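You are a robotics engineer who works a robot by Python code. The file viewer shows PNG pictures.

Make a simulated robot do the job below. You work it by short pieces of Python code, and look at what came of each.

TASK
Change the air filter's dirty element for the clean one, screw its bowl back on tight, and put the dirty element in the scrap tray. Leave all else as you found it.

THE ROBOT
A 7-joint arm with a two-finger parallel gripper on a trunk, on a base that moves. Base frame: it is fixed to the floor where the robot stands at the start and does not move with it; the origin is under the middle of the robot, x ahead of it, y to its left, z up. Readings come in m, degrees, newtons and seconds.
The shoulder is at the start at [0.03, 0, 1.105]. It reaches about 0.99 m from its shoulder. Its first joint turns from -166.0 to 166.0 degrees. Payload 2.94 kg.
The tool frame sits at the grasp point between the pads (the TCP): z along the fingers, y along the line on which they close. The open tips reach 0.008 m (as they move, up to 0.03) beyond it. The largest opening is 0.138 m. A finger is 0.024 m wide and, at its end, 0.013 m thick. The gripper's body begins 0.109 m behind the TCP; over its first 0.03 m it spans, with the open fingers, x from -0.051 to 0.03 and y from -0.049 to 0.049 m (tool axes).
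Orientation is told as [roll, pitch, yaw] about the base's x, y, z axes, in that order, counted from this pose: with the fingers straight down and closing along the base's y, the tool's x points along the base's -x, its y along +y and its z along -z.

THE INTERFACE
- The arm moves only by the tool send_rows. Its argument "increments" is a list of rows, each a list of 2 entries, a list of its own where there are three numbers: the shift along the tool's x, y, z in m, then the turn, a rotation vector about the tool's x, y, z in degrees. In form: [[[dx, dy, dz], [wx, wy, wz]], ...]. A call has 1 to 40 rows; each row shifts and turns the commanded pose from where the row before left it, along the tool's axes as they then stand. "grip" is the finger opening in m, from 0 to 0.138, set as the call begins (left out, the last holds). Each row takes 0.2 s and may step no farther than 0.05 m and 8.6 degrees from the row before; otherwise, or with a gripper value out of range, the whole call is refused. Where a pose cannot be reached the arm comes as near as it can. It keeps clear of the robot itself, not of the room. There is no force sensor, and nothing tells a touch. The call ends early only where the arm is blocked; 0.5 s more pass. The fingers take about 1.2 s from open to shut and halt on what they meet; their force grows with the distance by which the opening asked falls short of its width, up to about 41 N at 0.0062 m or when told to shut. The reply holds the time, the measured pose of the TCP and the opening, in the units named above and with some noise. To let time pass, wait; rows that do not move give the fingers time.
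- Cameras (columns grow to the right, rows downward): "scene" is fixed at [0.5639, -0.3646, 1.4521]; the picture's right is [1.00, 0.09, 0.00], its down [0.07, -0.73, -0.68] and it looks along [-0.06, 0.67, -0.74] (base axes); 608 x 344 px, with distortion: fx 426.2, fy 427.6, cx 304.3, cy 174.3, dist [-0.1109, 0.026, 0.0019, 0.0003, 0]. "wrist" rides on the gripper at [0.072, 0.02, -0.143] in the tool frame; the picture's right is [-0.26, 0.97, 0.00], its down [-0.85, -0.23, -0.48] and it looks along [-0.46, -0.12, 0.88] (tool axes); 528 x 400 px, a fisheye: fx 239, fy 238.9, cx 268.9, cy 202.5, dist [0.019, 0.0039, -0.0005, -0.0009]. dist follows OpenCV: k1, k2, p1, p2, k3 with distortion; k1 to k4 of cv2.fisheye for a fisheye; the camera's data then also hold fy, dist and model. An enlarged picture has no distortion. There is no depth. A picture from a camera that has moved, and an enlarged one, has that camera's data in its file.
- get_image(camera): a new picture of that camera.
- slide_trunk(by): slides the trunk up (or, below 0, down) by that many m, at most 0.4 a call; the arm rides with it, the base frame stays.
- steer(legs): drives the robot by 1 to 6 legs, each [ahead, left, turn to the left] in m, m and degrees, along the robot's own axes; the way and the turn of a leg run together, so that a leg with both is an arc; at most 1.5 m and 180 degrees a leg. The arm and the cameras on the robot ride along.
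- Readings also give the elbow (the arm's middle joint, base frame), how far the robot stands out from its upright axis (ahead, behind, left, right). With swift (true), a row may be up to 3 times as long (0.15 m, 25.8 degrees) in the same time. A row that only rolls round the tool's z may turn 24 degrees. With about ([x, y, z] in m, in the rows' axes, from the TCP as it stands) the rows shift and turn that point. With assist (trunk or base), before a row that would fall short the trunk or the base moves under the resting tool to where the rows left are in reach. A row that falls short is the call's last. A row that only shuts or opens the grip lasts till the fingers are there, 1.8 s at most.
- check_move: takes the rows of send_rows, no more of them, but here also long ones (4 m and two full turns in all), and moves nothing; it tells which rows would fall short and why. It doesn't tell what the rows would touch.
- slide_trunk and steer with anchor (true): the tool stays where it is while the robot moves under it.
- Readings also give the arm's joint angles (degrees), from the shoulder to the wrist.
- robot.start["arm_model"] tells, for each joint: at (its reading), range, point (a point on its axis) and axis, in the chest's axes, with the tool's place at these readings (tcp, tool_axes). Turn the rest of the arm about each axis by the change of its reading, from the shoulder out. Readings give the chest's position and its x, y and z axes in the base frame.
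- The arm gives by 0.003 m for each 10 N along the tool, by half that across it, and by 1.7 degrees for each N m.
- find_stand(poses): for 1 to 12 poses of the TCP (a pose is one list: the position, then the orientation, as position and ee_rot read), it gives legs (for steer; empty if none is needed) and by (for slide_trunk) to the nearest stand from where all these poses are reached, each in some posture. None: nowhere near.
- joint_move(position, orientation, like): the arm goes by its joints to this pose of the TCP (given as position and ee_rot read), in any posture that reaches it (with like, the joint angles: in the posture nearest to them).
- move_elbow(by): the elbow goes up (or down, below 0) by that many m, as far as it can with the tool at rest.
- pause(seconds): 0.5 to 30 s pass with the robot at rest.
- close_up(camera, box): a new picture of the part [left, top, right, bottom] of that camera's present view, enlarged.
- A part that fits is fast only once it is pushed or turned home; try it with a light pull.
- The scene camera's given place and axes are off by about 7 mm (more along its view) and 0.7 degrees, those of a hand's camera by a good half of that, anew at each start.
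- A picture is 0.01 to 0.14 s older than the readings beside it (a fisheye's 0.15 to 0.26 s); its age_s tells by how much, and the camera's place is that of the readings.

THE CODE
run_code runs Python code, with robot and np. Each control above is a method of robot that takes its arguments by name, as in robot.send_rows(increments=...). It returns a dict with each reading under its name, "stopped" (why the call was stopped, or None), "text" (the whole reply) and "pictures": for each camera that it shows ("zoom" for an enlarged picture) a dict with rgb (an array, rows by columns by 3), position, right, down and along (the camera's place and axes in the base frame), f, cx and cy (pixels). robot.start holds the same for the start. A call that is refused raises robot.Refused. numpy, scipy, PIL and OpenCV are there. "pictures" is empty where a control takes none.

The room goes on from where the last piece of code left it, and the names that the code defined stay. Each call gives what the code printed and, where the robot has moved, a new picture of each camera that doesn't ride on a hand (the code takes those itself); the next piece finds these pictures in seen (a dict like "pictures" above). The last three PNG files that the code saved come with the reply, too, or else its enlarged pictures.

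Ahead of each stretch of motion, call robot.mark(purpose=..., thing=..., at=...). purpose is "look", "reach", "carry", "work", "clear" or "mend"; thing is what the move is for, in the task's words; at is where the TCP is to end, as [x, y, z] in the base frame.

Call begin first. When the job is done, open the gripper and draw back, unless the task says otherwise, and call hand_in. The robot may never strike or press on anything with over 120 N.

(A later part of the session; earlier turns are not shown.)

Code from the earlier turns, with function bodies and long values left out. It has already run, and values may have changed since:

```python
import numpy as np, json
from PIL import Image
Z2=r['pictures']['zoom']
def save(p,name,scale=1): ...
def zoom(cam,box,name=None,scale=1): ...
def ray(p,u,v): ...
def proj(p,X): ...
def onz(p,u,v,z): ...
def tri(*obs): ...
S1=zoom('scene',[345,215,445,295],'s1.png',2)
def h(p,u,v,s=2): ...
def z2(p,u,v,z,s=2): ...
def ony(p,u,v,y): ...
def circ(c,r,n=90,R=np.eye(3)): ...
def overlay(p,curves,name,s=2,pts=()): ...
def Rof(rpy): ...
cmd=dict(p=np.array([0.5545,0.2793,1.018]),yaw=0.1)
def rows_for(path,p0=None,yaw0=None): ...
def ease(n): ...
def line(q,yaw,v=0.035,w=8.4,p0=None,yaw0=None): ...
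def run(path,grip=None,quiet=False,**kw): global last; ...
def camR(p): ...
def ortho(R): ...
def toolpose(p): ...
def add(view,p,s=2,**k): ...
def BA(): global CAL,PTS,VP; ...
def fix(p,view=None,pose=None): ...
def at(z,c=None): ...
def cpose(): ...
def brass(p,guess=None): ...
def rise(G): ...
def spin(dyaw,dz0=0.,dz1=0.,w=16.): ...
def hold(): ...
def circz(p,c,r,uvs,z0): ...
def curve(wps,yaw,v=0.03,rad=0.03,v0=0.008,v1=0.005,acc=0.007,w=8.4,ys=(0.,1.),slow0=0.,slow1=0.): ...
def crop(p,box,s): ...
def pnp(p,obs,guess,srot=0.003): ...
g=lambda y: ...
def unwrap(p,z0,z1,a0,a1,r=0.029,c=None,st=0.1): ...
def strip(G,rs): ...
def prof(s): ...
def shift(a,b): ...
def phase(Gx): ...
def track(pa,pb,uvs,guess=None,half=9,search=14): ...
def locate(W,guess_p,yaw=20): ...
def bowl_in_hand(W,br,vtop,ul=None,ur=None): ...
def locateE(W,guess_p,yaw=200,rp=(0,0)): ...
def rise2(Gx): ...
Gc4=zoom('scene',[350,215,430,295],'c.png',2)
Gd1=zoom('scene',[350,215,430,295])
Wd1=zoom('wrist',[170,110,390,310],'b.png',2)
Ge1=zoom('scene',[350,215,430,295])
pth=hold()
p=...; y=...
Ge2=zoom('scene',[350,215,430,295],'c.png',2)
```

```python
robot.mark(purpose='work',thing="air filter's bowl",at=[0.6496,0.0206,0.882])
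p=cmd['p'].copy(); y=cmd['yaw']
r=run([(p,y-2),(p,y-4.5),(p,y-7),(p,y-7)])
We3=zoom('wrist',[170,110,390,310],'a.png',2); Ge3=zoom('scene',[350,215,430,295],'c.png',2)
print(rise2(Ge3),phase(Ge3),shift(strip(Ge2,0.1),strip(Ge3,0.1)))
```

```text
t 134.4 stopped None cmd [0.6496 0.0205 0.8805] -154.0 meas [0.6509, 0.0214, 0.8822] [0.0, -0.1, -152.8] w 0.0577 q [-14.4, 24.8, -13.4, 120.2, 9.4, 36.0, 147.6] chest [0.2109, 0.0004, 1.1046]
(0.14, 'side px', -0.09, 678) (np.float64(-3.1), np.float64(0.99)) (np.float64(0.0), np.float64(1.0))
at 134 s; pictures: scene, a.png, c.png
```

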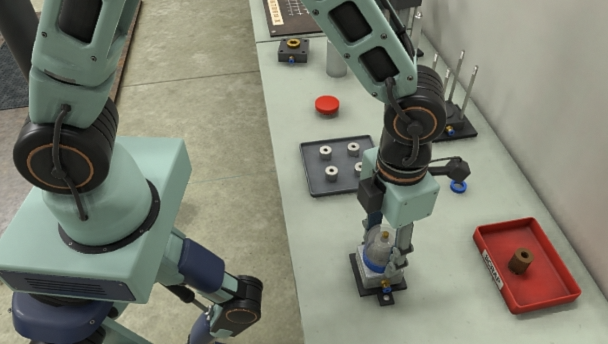

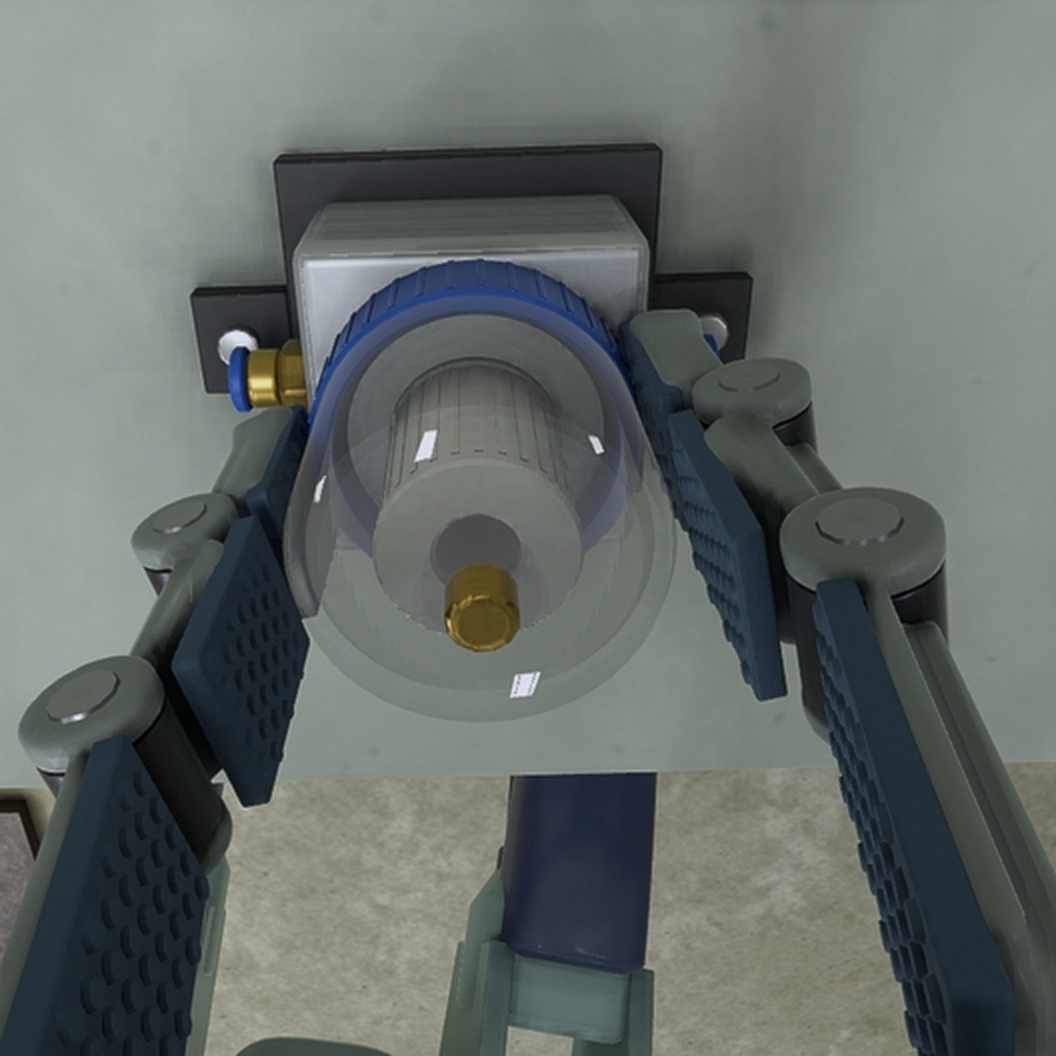

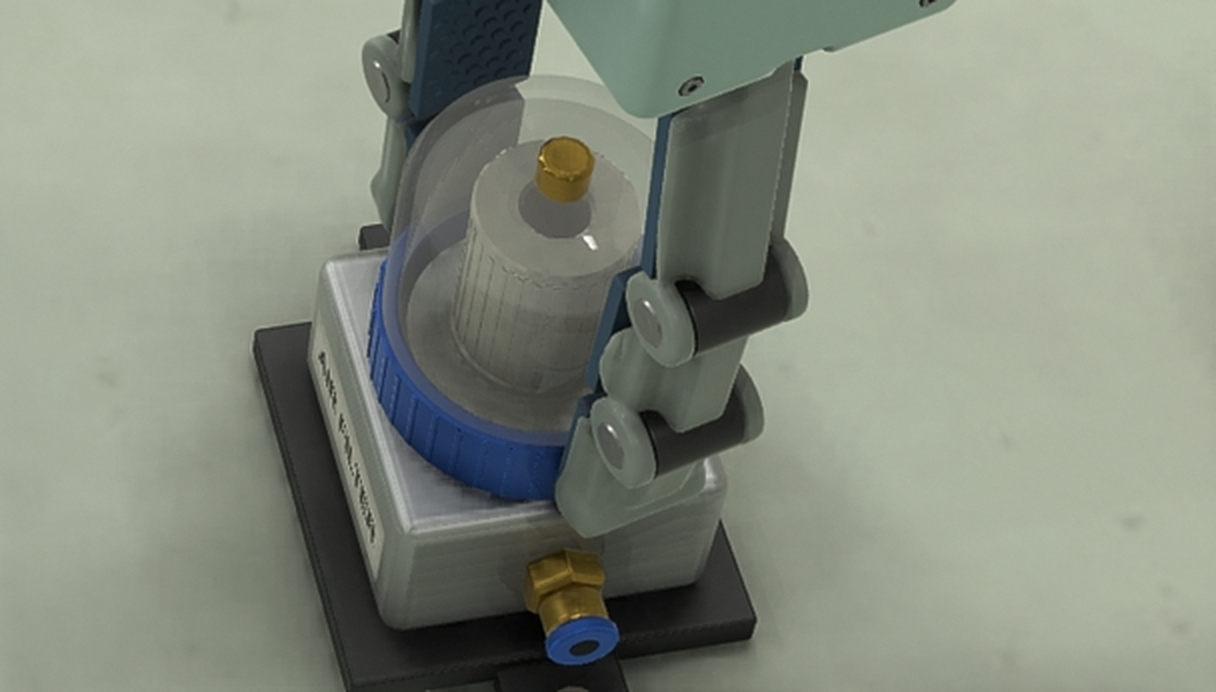

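```python
robot.mark(purpose='clear',thing="air filter's bowl",at=[0.60,0.04,1.02])
pth=hold()+curve([[0.6496,0.0205,0.99],[0.60,0.04,1.02]],-154,rad=[0.03],v=0.03,v0=0.008,v1=0.006)
r=run(pth,grip=0.095)
F1=zoom('scene',[345,215,445,295]); F2=zoom('scene',[280,80,600,330])
Gz2=zoom('scene',[350,215,430,295]); print(rise2(Gz2),phase(Gz2),'start',rise2({'rgb':np.roll(S1['rgb'],23,axis=1)}))
Image.fromarray(np.vstack([S1['rgb'],F1['rgb']])).resize((1216,1384),Image.LANCZOS).save('a.png')
Image.fromarray(np.vstack([Z2['rgb'],F2['rgb']])).resize((1216,1384),Image.LANCZOS).save('b.png')
print(track(S1,F1,[(440,470),(560,470),(500,440),(520,165)],half=16,search=5))
```

```text
t 137.2 stopped None cmd [0.6  0.04 1.02] -154.0 meas [0.6014, 0.041, 1.0211] [0.2, 0.1, -154.3] w 0.0943 q [-21.6, 3.3, -15.7, 121.0, 1.0, 55.7, 159.9] chest [0.2106, 0.0004, 1.1046]
(0.22, 'side px', -0.09, 661) (np.float64(-3.0), np.float64(0.99)) start (0.23, 'side px', 0.54, 681)
[(np.float64(440.5), np.float64(470.5)), (np.float64(555.0), np.float64(465.0)), (np.float64(499.0), np.float64(439.5)), (np.float64(519.5), np.float64(164.5))]
at 137 s; pictures: scene, a.png, b.png
```

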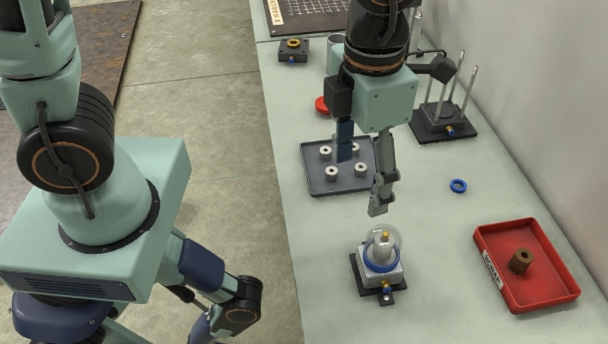

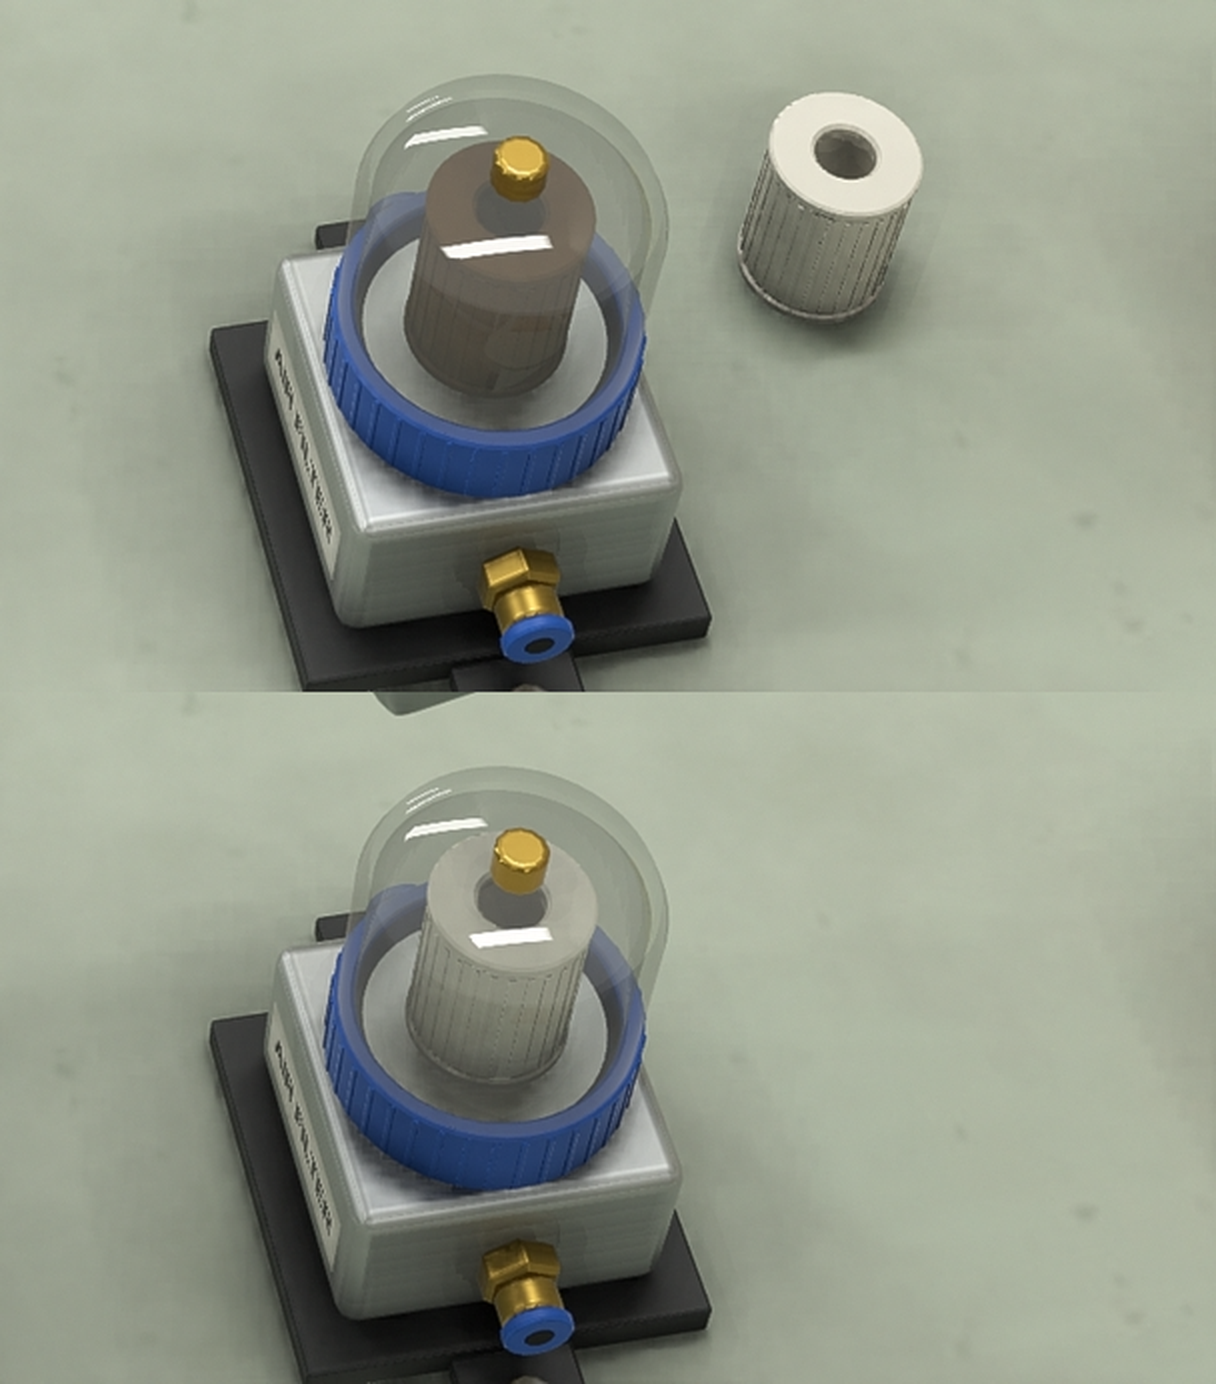

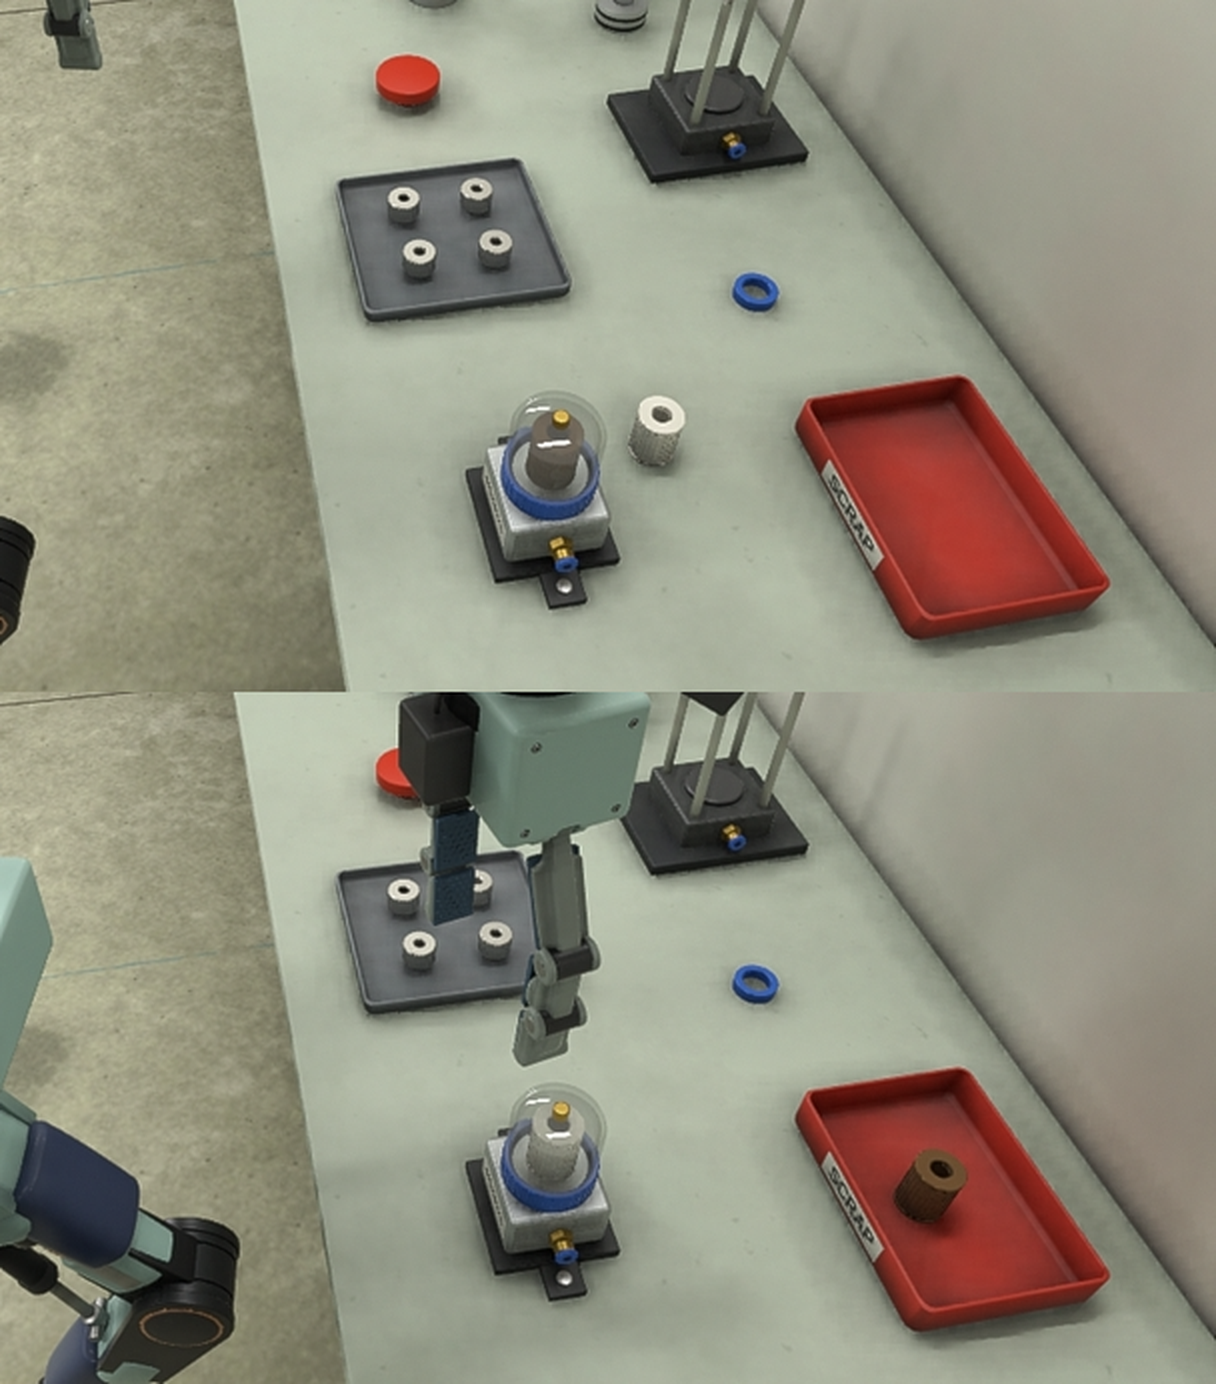

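Request:
hand_in()

```text
Handed in.
```

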